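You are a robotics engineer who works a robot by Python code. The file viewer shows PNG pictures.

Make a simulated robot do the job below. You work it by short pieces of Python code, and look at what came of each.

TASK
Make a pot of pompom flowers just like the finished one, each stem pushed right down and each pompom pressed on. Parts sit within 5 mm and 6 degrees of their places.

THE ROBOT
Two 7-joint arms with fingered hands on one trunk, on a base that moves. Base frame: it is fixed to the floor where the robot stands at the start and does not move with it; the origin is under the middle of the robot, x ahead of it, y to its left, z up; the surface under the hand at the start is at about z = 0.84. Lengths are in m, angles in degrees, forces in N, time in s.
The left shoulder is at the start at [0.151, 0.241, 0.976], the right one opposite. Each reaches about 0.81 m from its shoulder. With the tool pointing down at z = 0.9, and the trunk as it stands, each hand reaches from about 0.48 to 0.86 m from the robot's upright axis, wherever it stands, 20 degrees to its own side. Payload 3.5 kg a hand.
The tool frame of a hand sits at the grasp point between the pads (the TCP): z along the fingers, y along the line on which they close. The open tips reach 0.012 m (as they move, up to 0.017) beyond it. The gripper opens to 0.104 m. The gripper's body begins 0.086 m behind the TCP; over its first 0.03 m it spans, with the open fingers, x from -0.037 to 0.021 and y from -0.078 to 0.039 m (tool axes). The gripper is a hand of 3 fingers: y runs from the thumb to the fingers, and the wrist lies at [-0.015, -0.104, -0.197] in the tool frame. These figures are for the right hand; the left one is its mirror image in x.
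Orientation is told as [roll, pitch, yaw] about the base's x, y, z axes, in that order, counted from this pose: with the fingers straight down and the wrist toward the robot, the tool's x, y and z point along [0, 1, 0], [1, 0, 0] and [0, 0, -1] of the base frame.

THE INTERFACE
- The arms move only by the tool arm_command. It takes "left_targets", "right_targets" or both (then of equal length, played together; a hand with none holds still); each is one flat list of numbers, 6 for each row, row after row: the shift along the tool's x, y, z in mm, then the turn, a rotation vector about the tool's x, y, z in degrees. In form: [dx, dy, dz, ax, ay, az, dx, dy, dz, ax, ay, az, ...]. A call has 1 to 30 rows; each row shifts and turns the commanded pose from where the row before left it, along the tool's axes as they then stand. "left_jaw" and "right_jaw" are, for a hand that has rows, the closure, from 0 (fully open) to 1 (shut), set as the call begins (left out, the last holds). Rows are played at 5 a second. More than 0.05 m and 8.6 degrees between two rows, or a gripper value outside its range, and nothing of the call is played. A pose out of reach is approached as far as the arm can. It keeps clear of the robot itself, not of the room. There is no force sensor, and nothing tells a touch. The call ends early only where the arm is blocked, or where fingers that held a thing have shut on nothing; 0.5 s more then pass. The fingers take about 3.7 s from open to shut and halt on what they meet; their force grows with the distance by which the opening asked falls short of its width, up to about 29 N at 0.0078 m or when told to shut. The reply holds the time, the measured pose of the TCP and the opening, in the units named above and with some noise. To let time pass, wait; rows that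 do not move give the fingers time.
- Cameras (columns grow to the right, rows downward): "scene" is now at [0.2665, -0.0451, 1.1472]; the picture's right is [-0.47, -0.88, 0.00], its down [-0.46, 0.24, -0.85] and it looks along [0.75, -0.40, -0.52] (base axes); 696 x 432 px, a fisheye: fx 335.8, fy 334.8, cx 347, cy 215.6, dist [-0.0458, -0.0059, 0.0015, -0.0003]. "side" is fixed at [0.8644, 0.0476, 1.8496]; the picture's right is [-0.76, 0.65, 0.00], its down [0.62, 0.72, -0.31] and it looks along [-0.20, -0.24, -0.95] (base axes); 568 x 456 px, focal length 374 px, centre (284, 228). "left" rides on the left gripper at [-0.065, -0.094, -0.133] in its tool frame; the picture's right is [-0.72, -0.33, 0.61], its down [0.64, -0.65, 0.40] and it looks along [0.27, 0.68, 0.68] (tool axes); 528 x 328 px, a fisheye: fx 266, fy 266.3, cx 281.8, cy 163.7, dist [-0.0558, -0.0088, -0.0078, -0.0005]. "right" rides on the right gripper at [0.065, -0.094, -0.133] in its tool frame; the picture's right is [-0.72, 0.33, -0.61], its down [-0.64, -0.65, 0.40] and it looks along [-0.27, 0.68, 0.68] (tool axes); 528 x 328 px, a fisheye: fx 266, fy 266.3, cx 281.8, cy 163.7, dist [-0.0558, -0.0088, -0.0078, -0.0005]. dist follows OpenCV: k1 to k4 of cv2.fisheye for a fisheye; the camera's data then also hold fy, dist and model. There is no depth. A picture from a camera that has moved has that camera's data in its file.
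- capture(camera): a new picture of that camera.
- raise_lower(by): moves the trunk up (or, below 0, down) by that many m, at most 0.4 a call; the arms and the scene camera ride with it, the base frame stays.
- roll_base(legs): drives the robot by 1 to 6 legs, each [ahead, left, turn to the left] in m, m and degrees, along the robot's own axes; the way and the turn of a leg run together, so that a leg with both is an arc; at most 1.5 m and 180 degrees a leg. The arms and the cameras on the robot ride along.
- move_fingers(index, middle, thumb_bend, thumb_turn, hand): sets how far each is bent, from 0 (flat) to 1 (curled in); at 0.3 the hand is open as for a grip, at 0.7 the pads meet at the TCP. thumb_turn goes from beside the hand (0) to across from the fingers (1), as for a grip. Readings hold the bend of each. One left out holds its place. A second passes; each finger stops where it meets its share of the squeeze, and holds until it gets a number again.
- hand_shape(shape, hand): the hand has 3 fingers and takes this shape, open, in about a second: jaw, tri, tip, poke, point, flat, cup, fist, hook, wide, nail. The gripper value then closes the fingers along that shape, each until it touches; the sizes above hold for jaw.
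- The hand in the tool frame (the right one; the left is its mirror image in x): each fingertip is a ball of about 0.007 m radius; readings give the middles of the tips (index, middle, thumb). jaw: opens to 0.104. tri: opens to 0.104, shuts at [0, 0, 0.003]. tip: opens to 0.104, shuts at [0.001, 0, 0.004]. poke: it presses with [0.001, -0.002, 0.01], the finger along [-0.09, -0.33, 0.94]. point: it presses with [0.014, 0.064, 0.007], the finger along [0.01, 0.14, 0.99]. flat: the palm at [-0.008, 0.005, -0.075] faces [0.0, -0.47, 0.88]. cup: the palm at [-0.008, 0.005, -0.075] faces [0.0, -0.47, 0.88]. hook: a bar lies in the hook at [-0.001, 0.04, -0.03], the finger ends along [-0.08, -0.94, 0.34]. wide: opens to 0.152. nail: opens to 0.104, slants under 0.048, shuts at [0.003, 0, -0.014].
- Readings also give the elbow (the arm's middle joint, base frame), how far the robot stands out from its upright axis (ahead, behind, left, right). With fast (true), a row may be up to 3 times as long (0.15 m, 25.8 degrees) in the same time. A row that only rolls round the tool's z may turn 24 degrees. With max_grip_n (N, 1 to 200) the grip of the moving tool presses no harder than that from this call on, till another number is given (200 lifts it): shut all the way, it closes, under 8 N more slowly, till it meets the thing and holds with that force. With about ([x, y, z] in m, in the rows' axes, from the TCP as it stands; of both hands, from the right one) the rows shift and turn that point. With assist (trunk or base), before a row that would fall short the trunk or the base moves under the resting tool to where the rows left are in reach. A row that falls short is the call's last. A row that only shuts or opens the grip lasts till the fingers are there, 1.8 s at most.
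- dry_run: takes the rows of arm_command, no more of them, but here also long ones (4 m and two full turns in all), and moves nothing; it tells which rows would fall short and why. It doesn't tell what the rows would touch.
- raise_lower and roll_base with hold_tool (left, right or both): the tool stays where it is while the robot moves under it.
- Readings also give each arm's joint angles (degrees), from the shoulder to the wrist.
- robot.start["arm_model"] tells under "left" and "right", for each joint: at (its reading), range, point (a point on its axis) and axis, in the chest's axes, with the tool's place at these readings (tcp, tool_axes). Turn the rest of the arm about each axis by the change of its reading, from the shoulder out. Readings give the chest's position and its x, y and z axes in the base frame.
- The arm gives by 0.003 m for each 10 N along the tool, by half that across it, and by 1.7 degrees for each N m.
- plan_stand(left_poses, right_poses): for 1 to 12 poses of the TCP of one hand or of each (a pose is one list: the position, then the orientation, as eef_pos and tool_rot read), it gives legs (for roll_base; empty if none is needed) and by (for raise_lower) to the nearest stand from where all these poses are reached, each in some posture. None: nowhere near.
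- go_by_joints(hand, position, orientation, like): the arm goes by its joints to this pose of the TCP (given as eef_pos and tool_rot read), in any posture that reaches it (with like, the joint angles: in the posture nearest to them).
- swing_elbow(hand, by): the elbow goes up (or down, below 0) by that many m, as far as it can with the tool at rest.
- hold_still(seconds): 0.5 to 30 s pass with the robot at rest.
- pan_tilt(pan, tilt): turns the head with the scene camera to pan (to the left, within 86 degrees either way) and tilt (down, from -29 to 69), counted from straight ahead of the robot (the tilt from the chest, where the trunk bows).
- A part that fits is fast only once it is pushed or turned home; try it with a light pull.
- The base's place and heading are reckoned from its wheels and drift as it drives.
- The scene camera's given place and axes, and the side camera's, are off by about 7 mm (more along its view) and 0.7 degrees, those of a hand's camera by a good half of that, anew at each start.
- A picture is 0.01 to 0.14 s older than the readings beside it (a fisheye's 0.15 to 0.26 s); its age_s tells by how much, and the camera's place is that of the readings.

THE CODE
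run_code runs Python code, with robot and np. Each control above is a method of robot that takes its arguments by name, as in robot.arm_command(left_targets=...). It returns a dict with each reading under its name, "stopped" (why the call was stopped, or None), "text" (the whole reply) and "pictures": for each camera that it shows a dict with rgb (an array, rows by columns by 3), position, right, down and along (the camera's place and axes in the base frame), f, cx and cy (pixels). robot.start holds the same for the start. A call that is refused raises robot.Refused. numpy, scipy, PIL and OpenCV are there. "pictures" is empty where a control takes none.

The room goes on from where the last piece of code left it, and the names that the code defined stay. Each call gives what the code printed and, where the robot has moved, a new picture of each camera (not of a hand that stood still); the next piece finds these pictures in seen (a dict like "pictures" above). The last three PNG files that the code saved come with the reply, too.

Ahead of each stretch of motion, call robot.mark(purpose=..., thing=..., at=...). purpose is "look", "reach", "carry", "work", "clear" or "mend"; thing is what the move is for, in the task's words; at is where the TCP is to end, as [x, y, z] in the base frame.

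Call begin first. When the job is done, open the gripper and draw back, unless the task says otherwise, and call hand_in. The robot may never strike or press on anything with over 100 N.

Request:
begin()

```text
The code runs in /workdir/runs/start0.
clock: 0.0
left_eef_pos: [0.4999, -0.0192, 1.1965]
left_tool_rot: [0.0, 0.0, 0.0]
left_opening: 0.1035
left_shape: jaw
left_bend: [0.3, 0.3, 0.3, 0.97]
left_fingertips: [[-0.0065, 0.0582, 0.0029], [0.011, 0.059, 0.0039], [-0.0003, -0.0594, 0.0022]]
left_joint angles: [160.0, -3.1, -66.5, 54.5, 86.0, -115.2, 59.1]
left_elbow: [0.3409, 0.1957, 1.2057]
right_eef_pos: [0.4359, -0.3623, 1.1218]
right_tool_rot: [0.0, 0.0, 0.0]
right_opening: 0.1037
right_shape: jaw
right_bend: [0.3, 0.3, 0.3, 0.97]
right_fingertips: [[0.0059, 0.0586, 0.0035], [-0.0098, 0.0595, 0.0041], [0.0004, -0.0592, 0.0014]]
right_joint angles: [162.7, 67.4, -75.9, 101.9, 101.8, -115.2, 37.7]
right_elbow: [0.2336, -0.5092, 1.0891]
trunk travel left (down, up): [-0.077, 0.677]
robot x, y, heading: [-0.0022, -0.0014, 0.1]
stands out: [0.576, 0.24, 0.299, 0.576]
chest position: [0.1325, 0.0008, 0.9839]
chest axes: [[0.9294, 0.0, -0.369], [0.0, 1.0, 0.0], [0.369, 0.0, 0.9294]]
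head pan, tilt: [-27.8, 31.5]
at 0 s; pictures: scene, right, left, side
```

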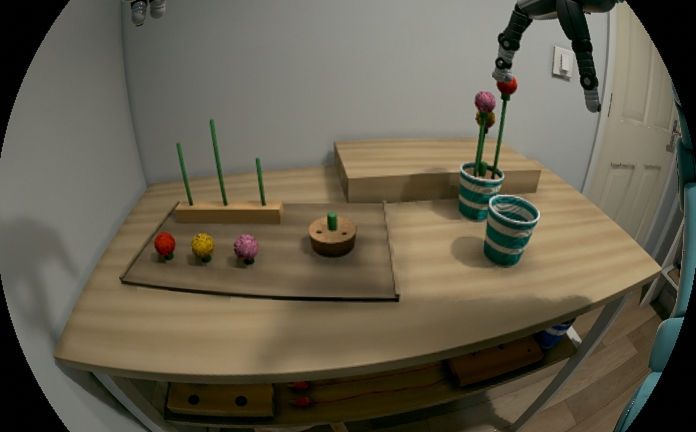

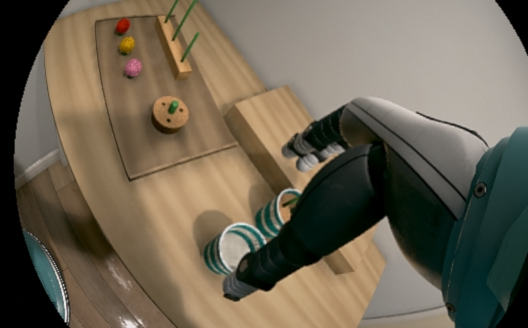

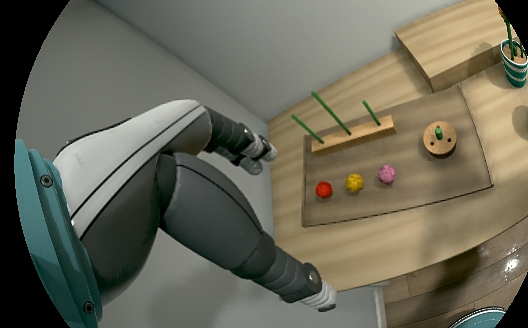

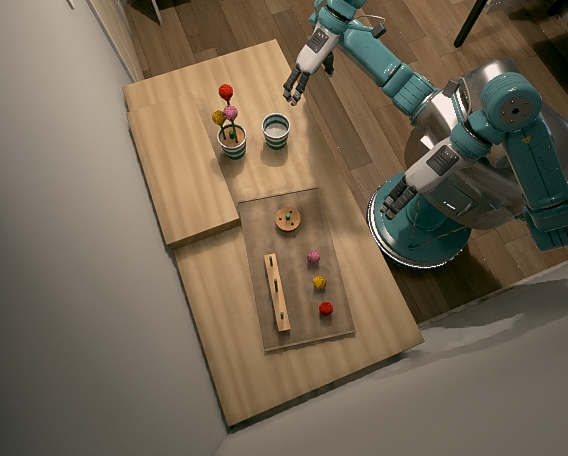

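```python
import cv2, json
from PIL import Image
S=robot.start
print(S.keys())
for k,v in S['pictures'].items():
    print(k,{a:(b if a!='rgb' else b.shape) for a,b in v.items()})
def crop(p,box,s,name):
    im=p['rgb'] if isinstance(p,dict) else p
    x0,y0,x1,y1=box
    c=cv2.resize(np.ascontiguousarray(im[y0:y1,x0:x1]),None,fx=s,fy=s,interpolation=cv2.INTER_CUBIC)
    Image.fromarray(c).save(name)
P=S['pictures']
crop(P['scene'],(430,60,570,280),5,'a.png')
crop(P['scene'],(130,105,400,305),4,'b.png')
crop(P['side'],(190,70,370,360),4,'c.png')
print(S['arm_model'])
```

```text
dict_keys(['stopped', 'text', 'clock', 'left_eef_pos', 'left_tool_rot', 'left_opening', 'left_shape', 'left_bend', 'left_fingertips', 'left_joint angles', 'left_elbow', 'right_eef_pos', 'right_tool_rot', 'right_opening', 'right_shape', 'right_bend', 'right_fingertips', 'right_joint angles', 'right_elbow', 'trunk travel left (down, up)', 'robot x, y, heading', 'stands out', 'chest position', 'chest axes', 'head pan, tilt', 'pictures', 'arm_model'])
scene {'position': array([ 0.2665, -0.0451,  1.1472]), 'right': array([-0.4664, -0.8846,  0.    ]), 'down': array([-0.4619,  0.2436, -0.8528]), 'along': array([ 0.7544, -0.3978, -0.5222]), 'f': 335.8, 'cx': 347.0, 'cy': 215.6, 'fy': 334.8, 'dist': array([-0.0458, -0.0059,  0.0015, -0.0003]), 'model': 'fisheye', 'age_s': 0.17, 'rgb': (432, 696, 3)}
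right {'position': array([ 0.3405, -0.2975,  1.2527]), 'right': array([ 0.3274, -0.7188,  0.6133]), 'down': array([-0.6528, -0.6414, -0.4031]), 'along': array([ 0.6832, -0.2684, -0.6792]), 'f': 266.0, 'cx': 281.8, 'cy': 163.7, 'fy': 266.3, 'dist': array([-0.0558, -0.0088, -0.0078, -0.0005]), 'model': 'fisheye', 'age_s': 0.227, 'rgb': (328, 528, 3)}
left {'position': array([ 0.406 , -0.0839,  1.33  ]), 'right': array([-0.3252, -0.7193, -0.6138]), 'down': array([-0.6535,  0.6401, -0.4039]), 'along': array([ 0.6835,  0.2698, -0.6782]), 'f': 266.0, 'cx': 281.8, 'cy': 163.7, 'fy': 266.3, 'dist': array([-0.0558, -0.0088, -0.0078, -0.0005]), 'model': 'fisheye', 'age_s': 0.217, 'rgb': (328, 528, 3)}
side {'position': array([0.8644, 0.0476, 1.8496]), 'right': array([-0.7616,  0.648 ,  0.    ]), 'down': array([ 0.6154,  0.7232, -0.3134]), 'along': array([-0.2031, -0.2387, -0.9496]), 'f': 374.0, 'cx': 284.0, 'cy': 228.0, 'age_s': 0.047, 'rgb': (456, 568, 3)}
{'left': {'at': [159.96, -3.1, -66.46, 54.48, 86.03, -115.17, 59.07], 'range': [[-66.0, 170.0], [-23.0, 147.0], [-147.0, 147.0], [2.0, 144.0], [-164.0, 164.0], [-115.0, 115.0], [-172.0, 172.0]], 'point': [[0.02, 0.1735, 0.0], [0.02, 0.2405, 0.0], [0.051, 0.2356, 0.0849], [0.1119, 0.1979, 0.2855], [0.1158, 0.1428, 0.3611], [0.093, -0.0042, 0.4782], [0.1399, -0.0042, 0.4495]], 'axis': [[0.0, -1.0, 0.0], [-0.9394, 0.0, 0.3427], [-0.3422, 0.054, -0.9381], [0.8539, -0.3988, -0.3345], [0.1204, 0.7764, -0.6186], [-0.4461, -0.5143, -0.7324], [-0.8538, -0.0006, 0.5205]], 'slides': [False, False, False, False, False, False, False], 'tcp': [0.2628, -0.0192, 0.3333], 'tool_axes': [[-0.0007, 1.0, 0.0], [0.9296, 0.0007, 0.3687], [0.3687, 0.0003, -0.9296]]}, 'right': {'at': [162.72, 67.41, -75.89, 101.89, 101.79, -115.17, 37.75], 'range': [[-66.0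, 170.0], [-23.0, 147.0], [-147.0, 147.0], [2.0, 144.0], [-164.0, 164.0], [-115.0, 115.0], [-172.0, 172.0]], 'point': [[0.02, -0.1735, 0.0], [0.02, -0.2405, 0.0], [0.0303, -0.3241, 0.0332], [0.0554, -0.5083, 0.1373], [0.0596, -0.4826, 0.2272], [0.0612, -0.3776, 0.3847], [0.1082, -0.3776, 0.3561]], 'axis': [[0.0, -1.0, 0.0], [0.9549, 0.0, -0.297], [0.1141, -0.9233, 0.3668], [-0.9929, -0.0937, 0.0731], [0.0089, 0.5548, 0.8319], [0.3188, -0.7901, 0.5235], [0.854, -0.0001, -0.5202]], 'slides': [False, False, False, False, False, False, False], 'tcp': [0.2311, -0.3625, 0.2399], 'tool_axes': [[-0.0005, 1.0, -0.0009], [0.9294, 0.0008, 0.369], [0.369, -0.0007, -0.9294]]}}
at 0 s; pictures: a.png, b.png, c.png
```

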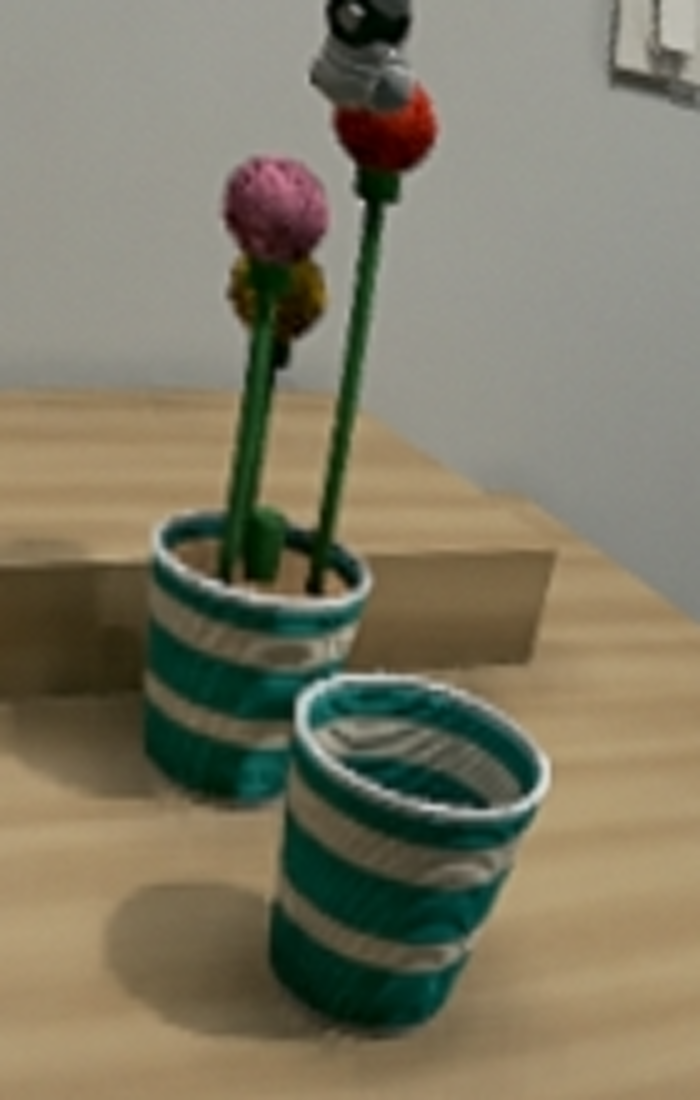

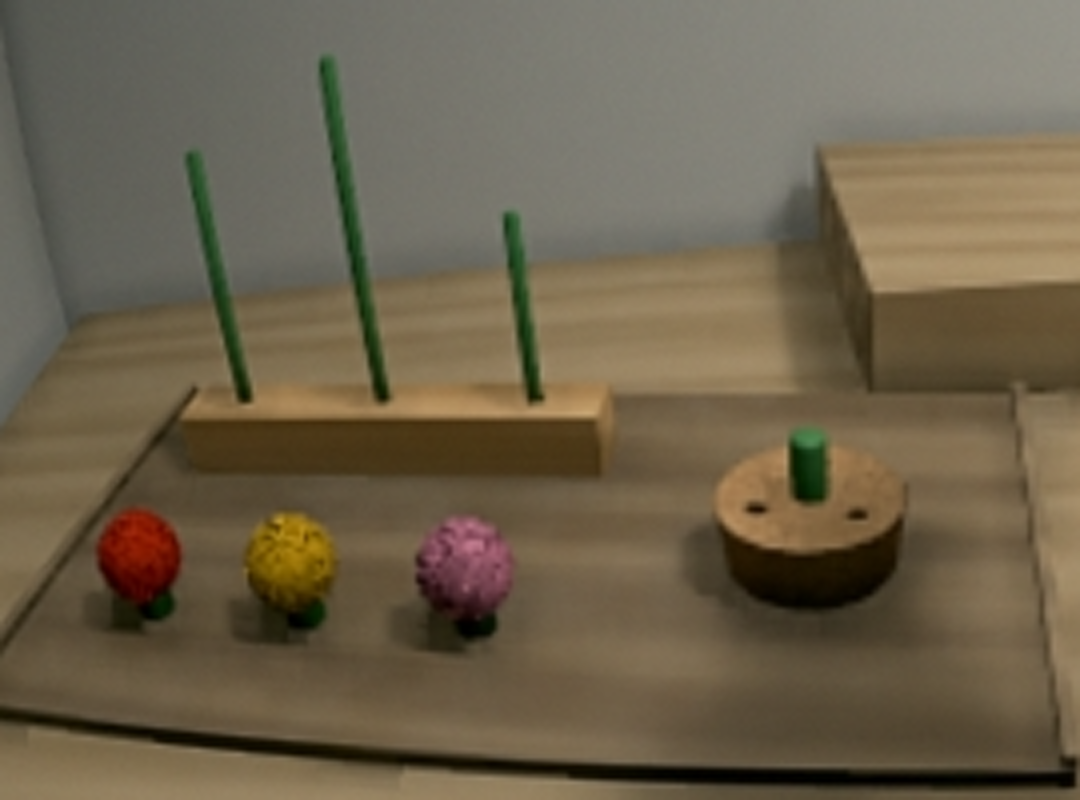

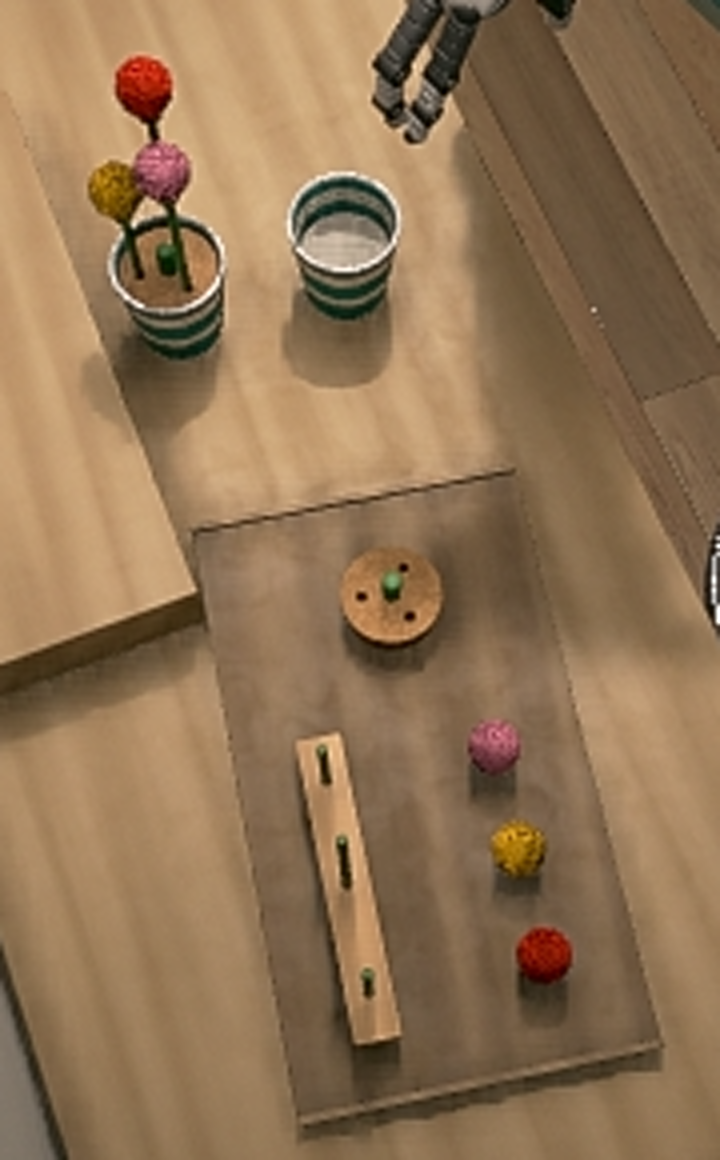

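```python
from scipy.spatial.transform import Rotation as Rot
from scipy.optimize import least_squares
def cap(cam,n=6):
    ps=[robot.capture(camera=cam) for i in range(n)]
    pics=[r['pictures'][cam] for r in ps]
    p=dict(pics[0])
    p['rgbf']=np.mean([q['rgb'].astype(np.float32) for q in pics],0)
    p['rgb']=np.clip(p['rgbf']+.5,0,255).astype(np.uint8)
    for k in ['position','right','down','along']:
        p[k]=np.mean([q[k] for q in pics],0)
    p['read']={k:v for k,v in ps[-1].items() if k!='pictures'}
    p['reads']=[{k:v for k,v in r.items() if k!='pictures'} for r in ps]
    return p
def camR(p):
    M=np.array([p['right'],p['down'],p['along']],float).T
    U,_,Vt=np.linalg.svd(M); return U@Vt
def proj(p,X):
    X=np.atleast_2d(np.array(X,float))
    c=(X-p['position'])@camR(p)
    if p.get('model')=='fisheye':
        r=np.hypot(c[:,0],c[:,1]); th=np.arctan2(r,c[:,2]); k=p['dist']
        td=th*(1+k[0]*th**2+k[1]*th**4+k[2]*th**6+k[3]*th**8)
        s=td/np.maximum(r,1e-12)
        return np.stack([p['cx']+p['f']*c[:,0]*s,p['cy']+p['fy']*c[:,1]*s],1)
    return np.stack([p['cx']+p['f']*c[:,0]/c[:,2],p['cy']+p['f']*c[:,1]/c[:,2]],1)
def ray(p,uv):
    u,v=uv
    if p.get('model')=='fisheye':
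        a=(u-p['cx'])/p['f']; b=(v-p['cy'])/p['fy']; td=np.hypot(a,b); k=p['dist']; th=td
        for i in range(30):
            th=td/(1+k[0]*th**2+k[1]*th**4+k[2]*th**6+k[3]*th**8)
        d=np.array([a/max(td,1e-12)*np.sin(th),b/max(td,1e-12)*np.sin(th),np.cos(th)])
    else:
        d=np.array([(u-p['cx'])/p['f'],(v-p['cy'])/p['f'],1]); d/=np.linalg.norm(d)
    return camR(p)@d
def onz(p,uv,z):
    d=ray(p,uv); return p['position']+d*(z-p['position'][2])/d[2]
def tri(obs):
    A=np.zeros((3,3));b=np.zeros(3)
    for p,uv in obs:
        d=ray(p,uv);M=np.eye(3)-np.outer(d,d);A+=M;b+=M@p['position']
    X=np.linalg.solve(A,b)
    return X,[np.round(proj(p,X)[0]-uv,1) for p,uv in obs]
def zoom(p,box,s,name=None,pts=None,step=10,gain=1.0,gamma=1.0):
    im=p['rgb'] if isinstance(p,dict) else p
    x0,y0,x1,y1=box
    c=cv2.resize(np.ascontiguousarray(im[y0:y1,x0:x1]),None,fx=s,fy=s,interpolation=cv2.INTER_CUBIC)
    c=np.clip(255*((c/255.)**gamma)*gain,0,255).astype(np.uint8)
    c=cv2.copyMakeBorder(c,0,18,0,30,cv2.BORDER_CONSTANT,value=(255,255,255))
    H,W=c.shape[:2]
    for x in range((x0+step-1)//step*step,x1,step):
        X=int((x-x0+.5)*s); cv2.line(c,(X,H-26),(X,H-14),(255,0,0),1); cv2.putText(c,str(x),(X-11,H-3),0,0.38,(0,0,0),1)
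    for y in range((y0+step-1)//step*step,y1,step):
        Y=int((y-y0+.5)*s); cv2.line(c,(W-38,Y),(W-27,Y),(255,0,0),1); cv2.putText(c,str(y),(W-26,Y+4),0,0.38,(0,0,0),1)
    if pts is not None:
        for u,v in np.atleast_2d(pts):
            cv2.circle(c,(int(round((u-x0+.5)*s-.5)),int(round((v-y0+.5)*s-.5))),1,(0,0,255),-1)
    if name: Image.fromarray(c).save(name)
    return c
def hcat(ims,name):
    H=max(i.shape[0] for i in ims)
    o=np.hstack([cv2.copyMakeBorder(i,0,H-i.shape[0],0,4,cv2.BORDER_CONSTANT,value=(255,255,255)) for i in ims])
    if name: Image.fromarray(o).save(name)
    return o
P0={c:cap(c,8) for c in ['scene','side','left','right']}
print(P0['scene']['read'])
zoom(P0['left'],(280,0,528,230),4,'a.png',step=20)
zoom(P0['right'],(90,0,320,290),4,'b.png',step=20)
zoom(P0['side'],(200,75,300,175),10,'c.png')
```

```text
{'stopped': None, 'text': 'taken', 'taken': ''}
at 0 s; pictures: a.png, b.png, c.png
```

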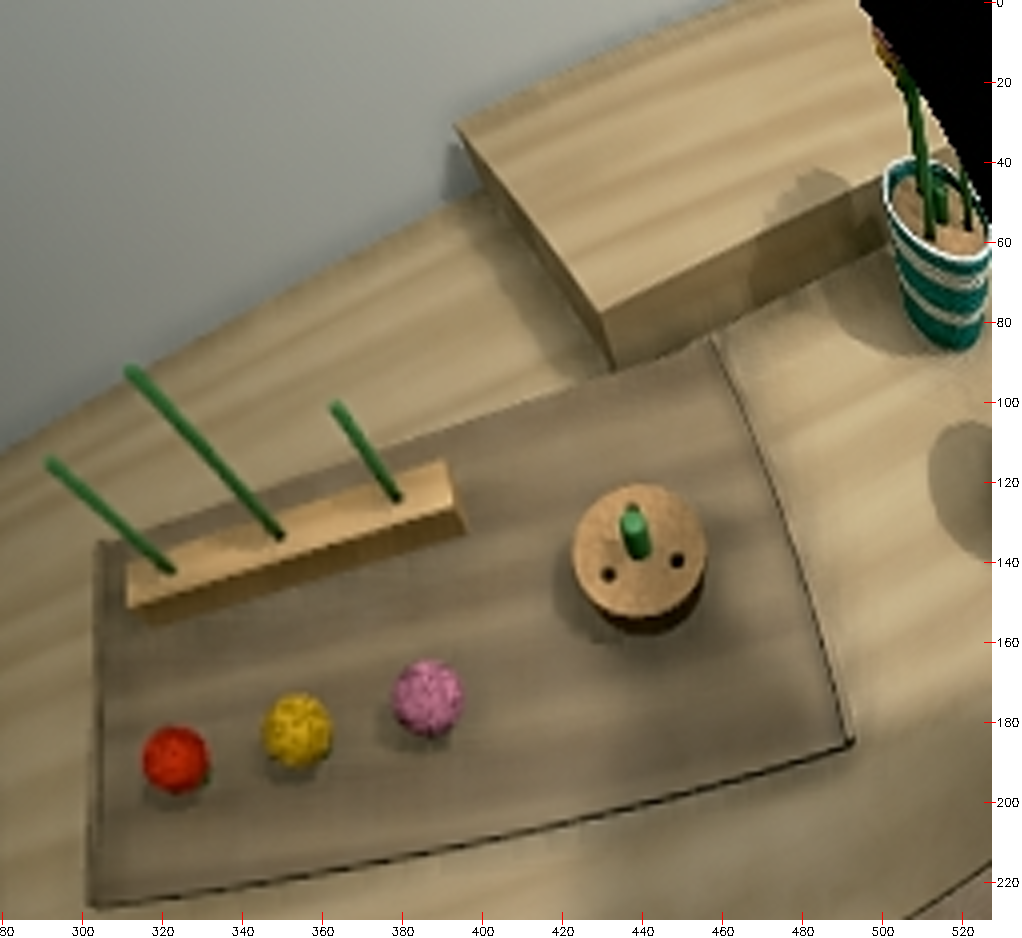

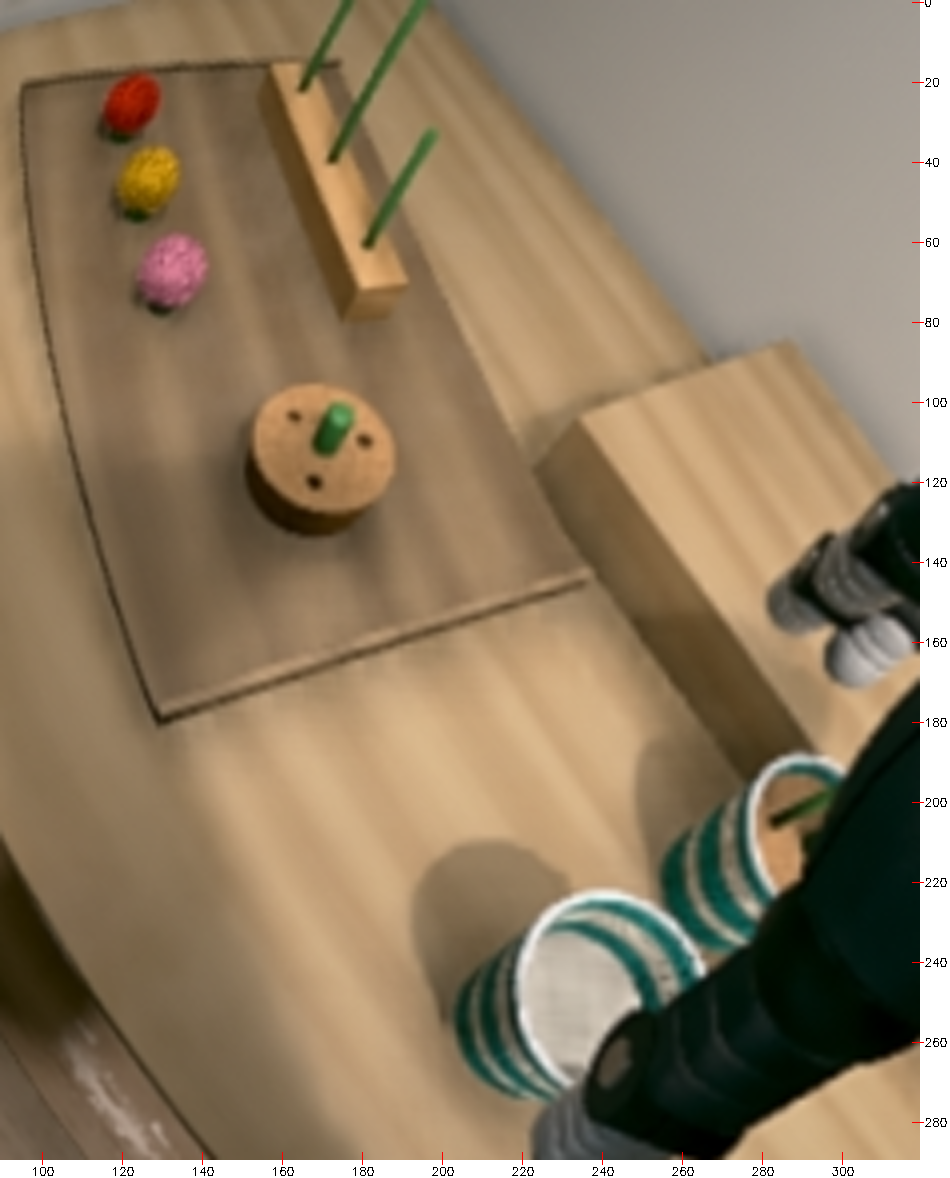

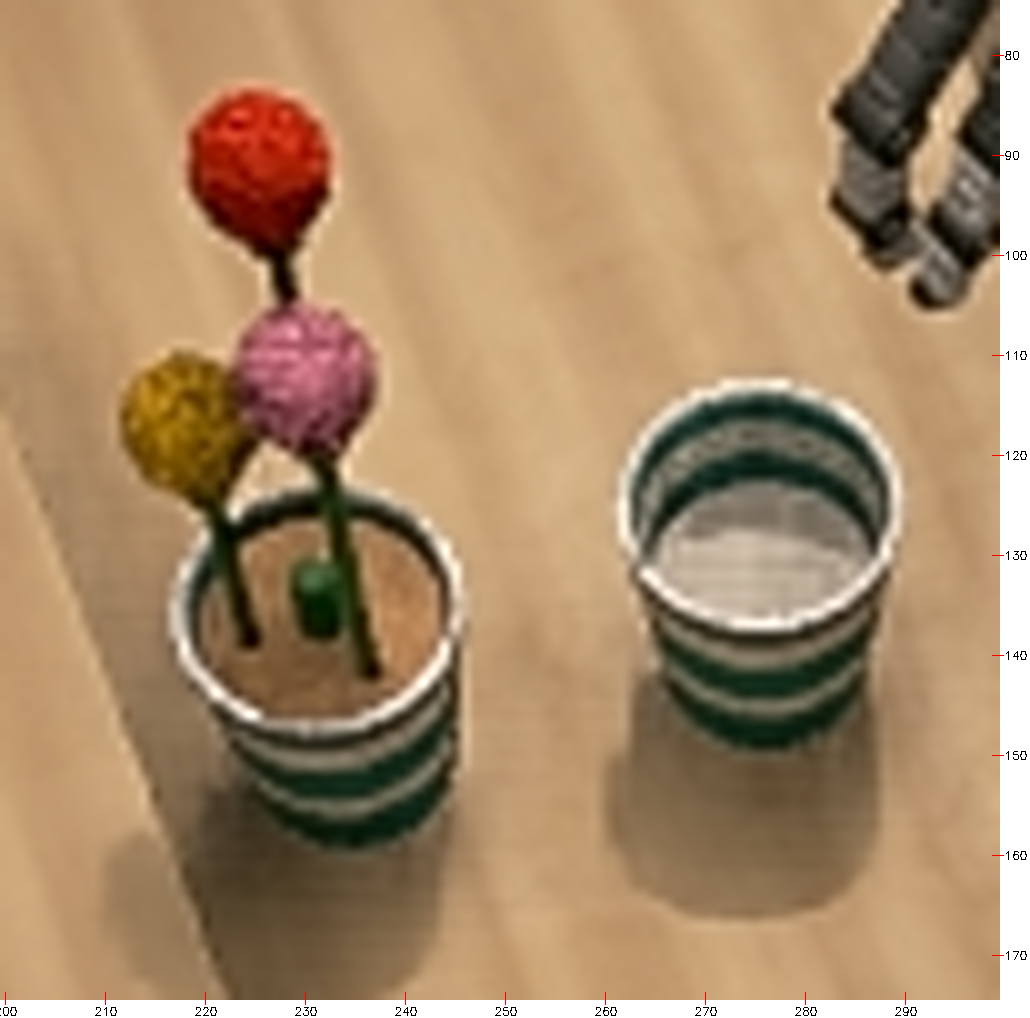

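```python
zoom(P0['scene'],(145,110,295,275),7,'a.png')
zoom(P0['side'],(250,195,345,340),8,'b.png')
hcat([zoom(P0['scene'],(303,205,363,265),9),zoom(P0['left'],(415,110,465,165),9),zoom(P0['right'],(145,88,195,140),9)],'c.png');
```

```text
at 0 s; pictures: a.png, b.png, c.png
```

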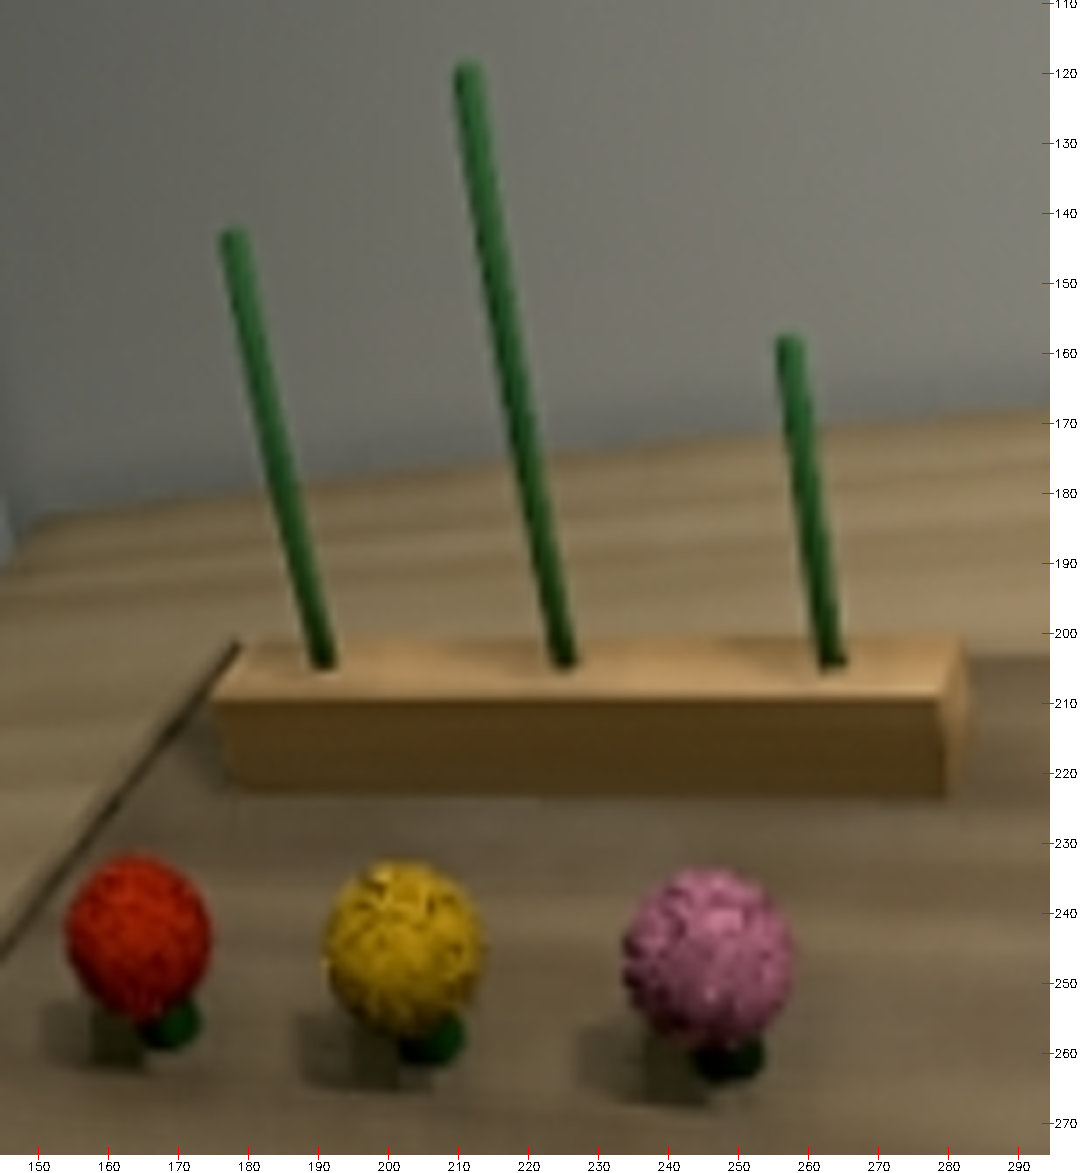

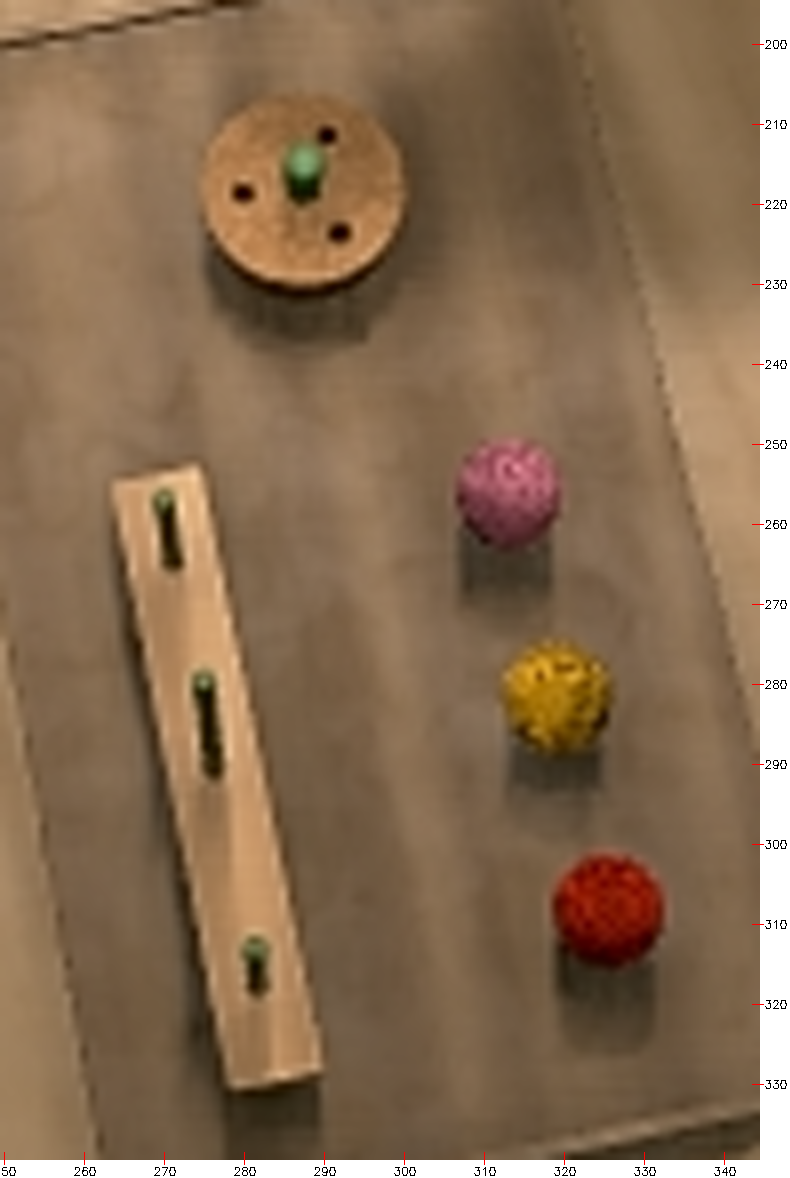

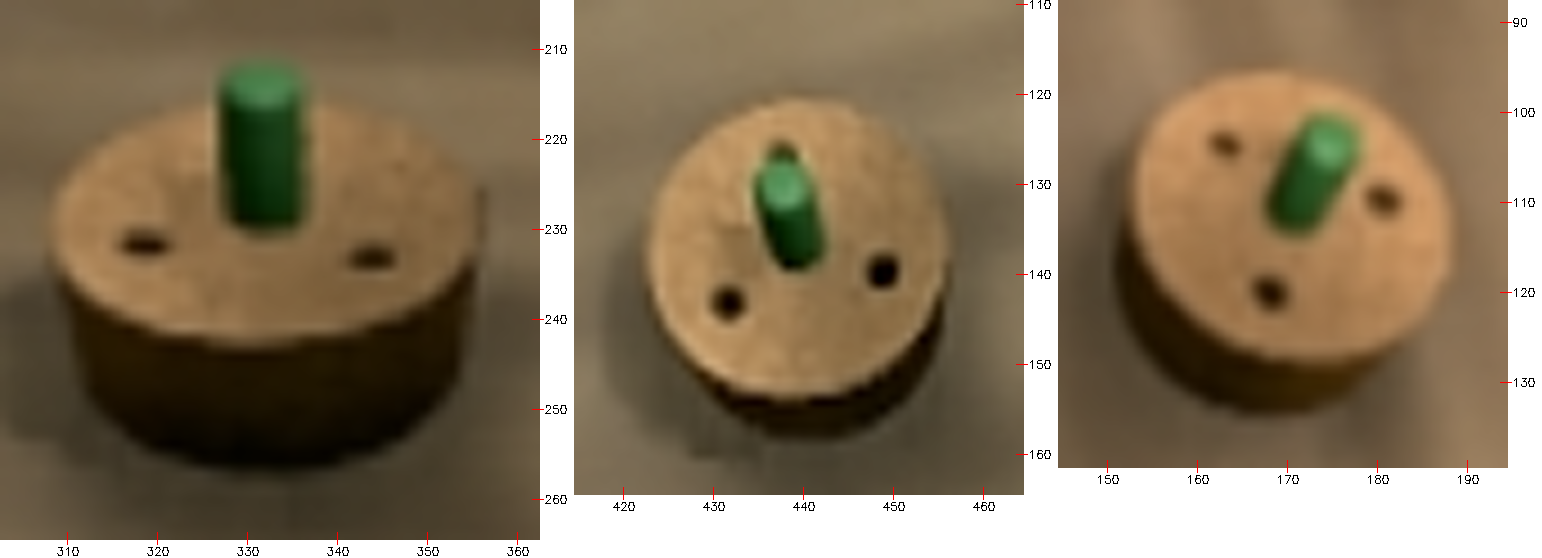

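```python
zoom(P0['left'],(283,83,403,233),8,'a.png')
zoom(P0['right'],(88,5,208,90),9,'b.png')
zoom(P0['scene'],(450,65,550,275),6,'c.png');
```

```text
at 0 s; pictures: a.png, b.png, c.png
```

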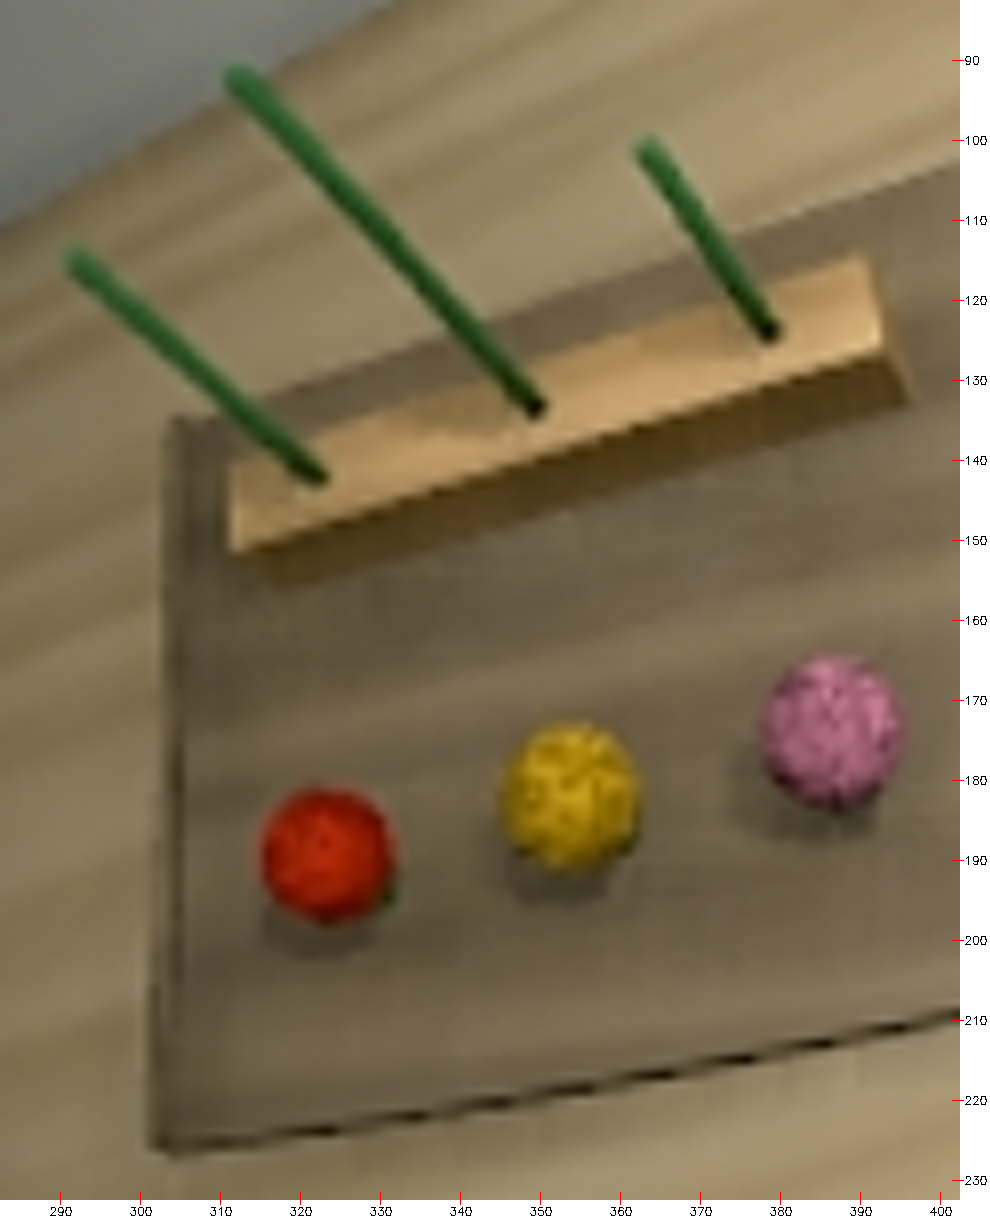

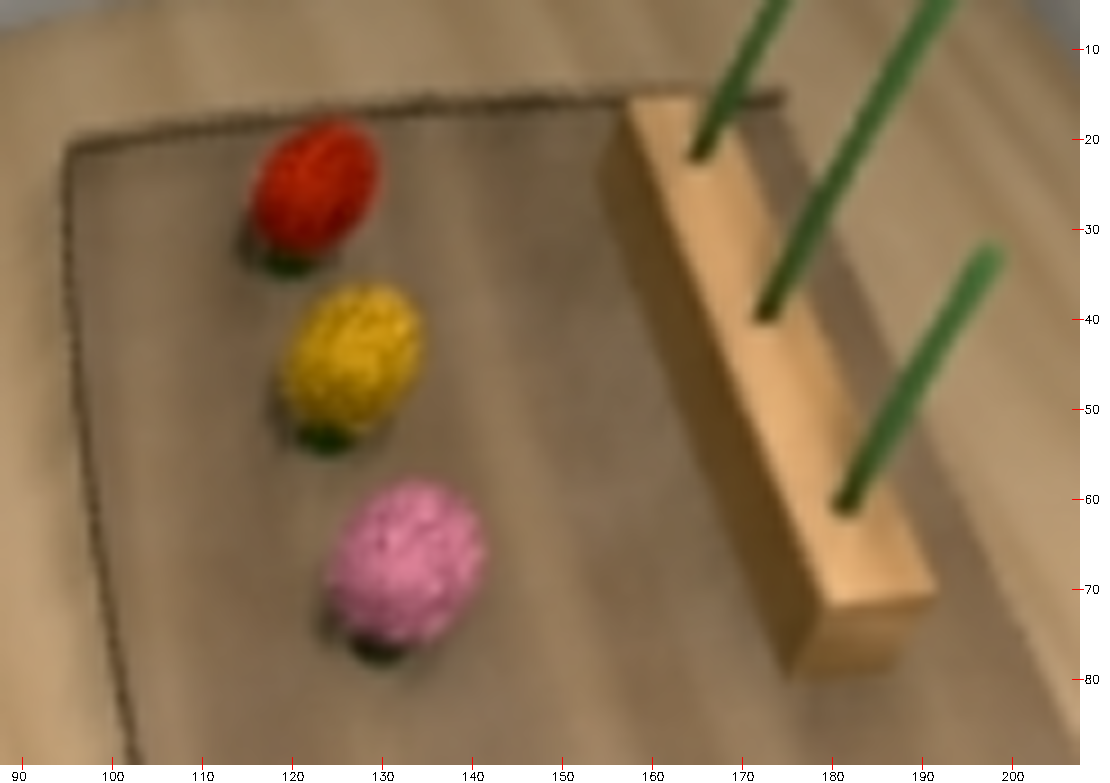

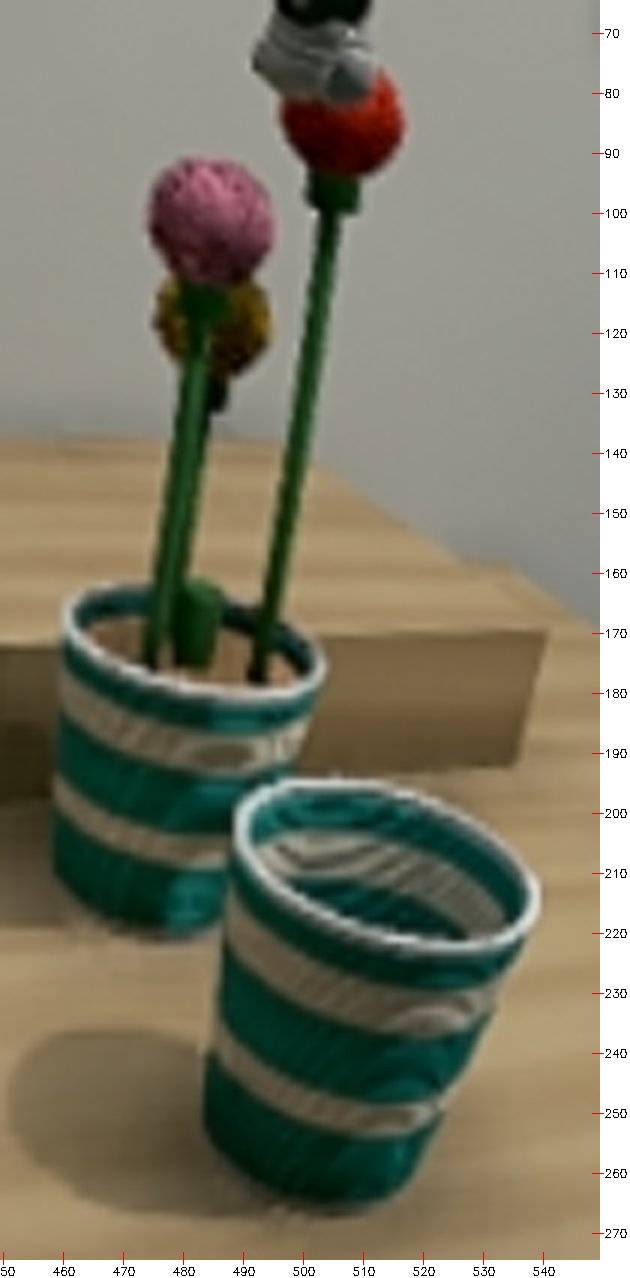

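```python
def Z(x0,y0,s,off=0):
    return lambda X,Y:(x0+(X-off+.5)/s-.5,y0+(Y+.5)/s-.5)
sa=Z(145,110,7); sb=Z(250,195,8); c1=Z(303,205,9); c2=Z(415,110,9,574); c3=Z(145,88,9,1058)
la=Z(283,83,8); rb=Z(88,5,9); sc=Z(450,65,6); sd=Z(200,75,10); l4=Z(280,0,4); r4=Z(90,0,4); s4=Z(130,105,4); d4=Z(190,70,4)
OB={
'red':dict(scene=sa(139,937),side=sb(608,910),left=la(328,856),right=rb(315,187)),
'yel':dict(scene=sa(405,948),side=sb(556,699),left=la(571,796),right=rb(353,357)),
'pink':dict(scene=sa(708,958),side=sb(508,493),left=la(833,732),right=rb(407,563)),
'Mtop':dict(scene=sa(232,234),side=sb(254,948),left=la(77,260)),
'Ltop':dict(scene=sa(467,67),side=sb(204,681),left=la(237,77)),
'Stop':dict(scene=sa(789,340),side=sb(164,498),left=la(647,148),right=rb(990,253)),
'Mb':dict(scene=sa(323,665),side=sb(257,986),left=la(316,476),right=rb(698,154)),
'Lb':dict(scene=sa(565,663),side=sb(212,768),left=la(535,406),right=rb(766,314)),
'Sb':dict(scene=sa(832,663),side=sb(172,562),left=la(769,331),right=rb(846,507)),
'h1':dict(scene=c1(143,243),side=sb(339,232),left=c2(729,302),right=c3(1225,144)),
'h2':dict(scene=c1(372,258),side=sb(327,134),left=c2(883,271),right=c3(1270,293)),
'h3':dict(side=sb(243,192),right=c3(1382,200)),
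'knob':dict(scene=c1(262,86),side=sb(304,160),left=c2(782,184),right=c3(1329,143)),
'rk1':dict(scene=sa(938,697),side=sb(199,463),left=la(883,345),right=rb(827,605)),
'rk2':dict(scene=sa(963,636),side=sb(112,481),left=la(862,255),right=rb(935,591)),
'rk3':dict(scene=sa(208,701),side=sb(323,1072),left=la(229,552),right=rb(626,100)),
'tr1':dict(scene=s4(1071,773),side=d4(513,468),left=l4(853,740),right=r4(160,720)),
'box':dict(scene=s4(874,293),side=d4(196,590),left=l4(604,313),right=r4(581,419)),
'box2':dict(scene=s4(817,146),left=l4(456,127),right=r4(789,341)),
'Fred':dict(scene=sc(342,117),side=sd(259,165)),
'Fpink':dict(scene=sc(211,221),side=sd(305,377)),
'Fyel':dict(scene=sc(213,316),side=sd(187,423)),
'Fknob':dict(scene=sc(199,587),side=sd(316,582),left=l4(940,190)),
'Fpb':dict(scene=sc(150,669),side=sd(369,668),left=l4(931,238),right=r4(776,822)),
}
def corr(p,e):
    q=dict(p); R=camR(p)
    q['position']=p['position']+R@e[:3]
    R2=R@Rot.from_rotvec(e[3:]).as_matrix()
    q['right'],q['down'],q['along']=R2.T
    return q
cams=['scene','side','left','right']
names=list(OB)
X0=np.array([tri([(P0[c],uv) for c,uv in OB[n].items()])[0] for n in names])
sig={'scene':np.r_[.004,.004,.006,[np.radians(.45)]*3],'side':np.r_[.004,.004,.006,[np.radians(.45)]*3],'left':np.r_[.0023,.0023,.0035,[np.radians(.25)]*3],'right':np.r_[.0023,.0023,.0035,[np.radians(.25)]*3]}
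def res(v):
    E={c:v[6*i:6*i+6] for i,c in enumerate(cams)}; X=v[24:].reshape(-1,3)
    Q={c:corr(P0[c],E[c]) for c in cams}
    r=[E[c]/sig[c] for c in cams]
    for n,x in zip(names,X):
        for c,uv in OB[n].items(): r.append((proj(Q[c],x)[0]-uv)/(0.6 if n[:2] in('tr','bo','rk') else 0.3))
    D=dict(zip(names,X))
    for g in [('red','yel','pink'),('Mb','Lb','Sb','rk1','rk2','rk3'),('h1','h2','h3'),('box','box2')]:
        z=np.array([D[n][2] for n in g]); r.append((z-z.mean())/0.0003)
    return np.concatenate(r)
sol=least_squares(res,np.r_[np.zeros(24),X0.ravel()],x_scale=0.001)
E={c:sol.x[6*i:6*i+6] for i,c in enumerate(cams)}; D=dict(zip(names,sol.x[24:].reshape(-1,3)))
Q0={c:corr(P0[c],E[c]) for c in cams}
np.set_printoptions(precision=4,suppress=True,linewidth=160)
for c in cams: print(c,E[c][:3]*1000,np.degrees(E[c][3:]))
for n in names: print(n,D[n],{c:np.round(proj(Q0[c],D[n])[0]-uv,1).tolist() for c,uv in OB[n].items()})
```

```text
scene [ 0.4774 -0.5787 -5.2349] [-0.1196 -0.3125  0.2092]
side [1.0707 1.3499 0.9693] [-0.0792 -0.1276  0.2025]
left [1.023  0.7277 6.1082] [-0.3041  0.0872 -0.2112]
right [ 2.1283 -0.0192 -3.7783] [0.0217 0.0805 0.4785]
red [0.7186 0.0377 0.8761] {'scene': [-0.0, 0.1], 'side': [0.1, -0.0], 'left': [0.1, -0.2], 'right': [-0.0, -0.1]}
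yel [ 0.6856 -0.0237  0.8761] {'scene': [-0.1, 0.0], 'side': [0.0, -0.2], 'left': [-0.0, 0.0], 'right': [0.1, 0.0]}
pink [ 0.6519 -0.085   0.8762] {'scene': [0.1, 0.1], 'side': [-0.1, 0.1], 'left': [-0.0, -0.0], 'right': [-0.0, -0.0]}
Mtop [ 0.8187 -0.0174  0.9979] {'scene': [0.0, 0.1], 'side': [0.1, -0.0], 'left': [-0.1, -0.2]}
Ltop [ 0.7845 -0.0784  1.033 ] {'scene': [-0.3, 0.1], 'side': [-0.0, -0.1], 'left': [0.1, -0.2]}
Stop [ 0.7511 -0.1396  0.9635] {'scene': [-0.1, 0.0], 'side': [0.0, 0.1], 'left': [0.2, 0.0], 'right': [0.1, -0.1]}
Mb [ 0.8197 -0.0167  0.8795] {'scene': [0.2, 0.0], 'side': [0.0, 0.2], 'left': [0.0, 0.2], 'right': [0.1, 0.0]}
Lb [ 0.7862 -0.0783  0.8795] {'scene': [0.0, -0.0], 'side': [0.0, 0.2], 'left': [0.1, -0.0], 'right': [-0.1, 0.2]}
Sb [ 0.7523 -0.1397  0.8794] {'scene': [-0.1, -0.0], 'side': [-0.1, -0.1], 'left': [0.2, 0.1], 'right': [-0.0, -0.1]}
h1 [ 0.6349 -0.1906  0.8789] {'scene': [0.2, -0.1], 'side': [-0.1, -0.0], 'left': [-0.2, 0.2], 'right': [0.0, -0.0]}
h2 [ 0.6145 -0.2209  0.8789] {'scene': [-0.1, -0.3], 'side': [-0.2, -0.1], 'left': [-0.0, 0.3], 'right': [-0.0, 0.2]}
h3 [ 0.6508 -0.2228  0.879 ] {'side': [-0.1, 0.1], 'right': [-0.1, 0.1]}
knob [ 0.6332 -0.2115  0.9033] {'scene': [0.0, -0.1], 'side': [-0.1, 0.1], 'left': [0.1, 0.3], 'right': [0.1, -0.1]}
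rk1 [ 0.724  -0.1586  0.8794] {'scene': [0.2, -0.2], 'side': [0.1, 0.3], 'left': [0.1, 0.4], 'right': [0.2, -0.2]}
rk2 [ 0.7501 -0.1727  0.8795] {'scene': [-0.1, -0.3], 'side': [0.1, 0.3], 'left': [0.3, 0.2], 'right': [0.1, 0.2]}
rk3 [0.8198 0.0164 0.8794] {'scene': [-0.1, -0.6], 'side': [0.3, -0.3], 'left': [0.2, -0.0], 'right': [-0.0, -0.5]}
tr1 [ 0.4958 -0.2363  0.8456] {'scene': [0.5, -0.3], 'side': [-0.5, 0.1], 'left': [-0.6, 0.5], 'right': [-0.2, 0.1]}
box [ 0.7363 -0.293   0.8993] {'scene': [0.4, -0.1], 'side': [0.1, -0.1], 'left': [-0.7, -0.2], 'right': [-0.4, 0.1]}
box2 [ 0.9274 -0.3562  0.8994] {'scene': [0.1, 0.4], 'left': [-0.0, -0.3], 'right': [-0.1, -0.1]}
Fred [ 0.5851 -0.4997  1.0902] {'scene': [0.1, -0.1], 'side': [-0.0, 0.2]}
Fpink [ 0.6022 -0.4672  1.0562] {'scene': [0.0, -0.0], 'side': [-0.0, 0.1]}
Fyel [ 0.6225 -0.4986  1.0217] {'scene': [0.1, -0.0], 'side': [-0.0, 0.1]}
Fknob [ 0.603  -0.4857  0.9452] {'scene': [0.0, 0.2], 'side': [0.2, -0.3], 'left': [-0.5, -0.1]}
Fpb [ 0.6024 -0.4672  0.9226] {'scene': [-0.3, 0.3], 'side': [0.2, -0.3], 'left': [0.0, -0.4], 'right': [-0.0, 0.1]}
at 0 s; pictures: none, as the robot has not moved
```

```python
def circ(c,r,n=72,ax=None):
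    t=np.linspace(0,2*np.pi,n,endpoint=False)
    pts=np.stack([r*np.cos(t),r*np.sin(t),0*t],1)
    if ax is not None:
        ax=np.array(ax,float);ax/=np.linalg.norm(ax)
        rv=np.cross([0,0,1],ax); s=np.linalg.norm(rv)
        if s>1e-9: pts=Rot.from_rotvec(rv/s*np.arctan2(s,ax[2])).apply(pts)
    return np.array(c)+pts
def fitcirc(obs,x0,fixz=None):
    def f(v):
        r=[]
        for p,uvs in obs:
            C=proj(p,circ(v[:3],v[3],1440))
            for uv in uvs:
                d=np.linalg.norm(C-uv,axis=1); i=d.argmin(); t=C[(i+1)%1440]-C[i-1]; t/=np.linalg.norm(t)
                w=np.array(uv)-C[i]; r.append(t[0]*w[1]-t[1]*w[0])
        if fixz is not None: r.append((v[2]-fixz)*1e4)
        return r
    s=least_squares(f,x0,x_scale=.001,diff_step=1e-5); return s.x,np.round(s.fun,1)
rim=fitcirc([(Q0['scene'],[sc(239,830),sc(260,795),sc(330,783),sc(420,800),sc(500,845),sc(535,900),sc(510,938),sc(440,947),sc(340,922),sc(270,875)]),
 (Q0['side'],[sd(626,510),sd(665,422),sd(760,385),sd(855,420),sd(896,505),sd(860,590),sd(765,627),sd(665,592)]),
 (Q0['right'],[r4(521,980),r4(545,915),r4(600,894),r4(660,918),r4(697,965),r4(535,1045),r4(565,1082)])],[.5,-.42,.93,.038]);print('rim',rim)
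Frim=fitcirc([(Q0['scene'],[sc(66,620),sc(90,594),sc(130,587),sc(290,625),sc(322,665),sc(295,692),sc(235,695),sc(150,680),sc(90,652)]),
 (Q0['side'],[sd(180,620),sd(195,550),sd(290,488),sd(400,510),sd(457,605),sd(425,685),sd(320,728),sd(220,695)]),
 (Q0['right'],[r4(752,830),r4(765,775),r4(805,757),r4(765,895)])],[.6,-.488,.93,.038]);print('Frim',Frim)
plug=fitcirc([(Q0['scene'],[c1(53,220),c1(100,300),c1(262,346),c1(420,305),c1(477,220),c1(130,130)]),
 (Q0['left'],[c2(648,255),c2(690,355),c2(795,398),c2(905,350),c2(947,245),c2(800,99),c2(690,145)]),
 (Q0['side'],[sb(202,188),sb(303,94),sb(405,188),sb(303,284)]),
 (Q0['right'],[c3(1133,195),c3(1190,315),c3(1315,365),c3(1453,245),c3(1270,72)])],[.633,-.211,.879,.035]);print('plug',plug)
for uv in [(276,40),(424,343),(228,427),(124,87)]: print('table',onz(Q0['side'],uv,.84))
for uv in [(420,322),(568,260)]: print('wall floor',onz(Q0['side'],uv,0))
def ov(c):
    return np.vstack([proj(Q0[c],circ(rim[0][:3],rim[0][3])),proj(Q0[c],circ([*rim[0][:2],.84],.029)),proj(Q0[c],circ([*plug[0][:2],.849],.032)),proj(Q0[c],circ([*D['pink'][:2],.849],.007,20)),proj(Q0[c],circ(D['knob'],.0065,20))])
zoom(Q0['scene'],(225,185,550,275),5,'a.png',pts=ov('scene'),step=20)
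zoom(Q0['right'],(110,50,280,290),5,'b.png',pts=ov('right'),step=20)
zoom(Q0['side'],(270,0,568,300),4,'c.png',step=20);
```

```text
rim (array([ 0.4879, -0.4336,  0.9285,  0.0391]), array([-0.1, -0. , -0.2, -0.1, -0. ,  0.6,  0.9,  0.4,  0. , -0.7, -0.6, -0.4,  0. , -0. ,  0.1,  0.6,  0.5, -0. , -0.7,  0.6,  0.4, -0.2,  0.2, -0.7, -0.5]))
Frim (array([ 0.6036, -0.4887,  0.9285,  0.0396]), array([ 0.1, -0.2, -0.2,  0.2, -0. ,  0. , -0.3,  0. ,  0.2, -0.3,  0.1,  0. , -0.5, -0.1,  0.2, -0.1, -0.3, -1.1, -0.1,  0.7,  1.2]))
plug (array([ 0.634 , -0.2117,  0.8782,  0.0351]), array([-0.3, -0.3,  0.4,  0.2, -0.6,  0.1, -0.1, -0.1,  0.1,  0.1,  0. ,  0.3,  0.4, -0.5, -0.2,  0.3, -0. , -0.1,  0. ,  0.2,  0.2,  0.3]))
table [ 0.2348 -0.7336  0.84  ]
table [0.5803 0.2666 0.84  ]
table [1.0832 0.0918 0.84  ]
table [ 0.7325 -0.9085  0.84  ]
wall floor [0.2872 0.3695 0.    ]
wall floor [-0.5036  0.6459 -0.    ]
at 0 s; pictures: a.png, b.png, c.png
```

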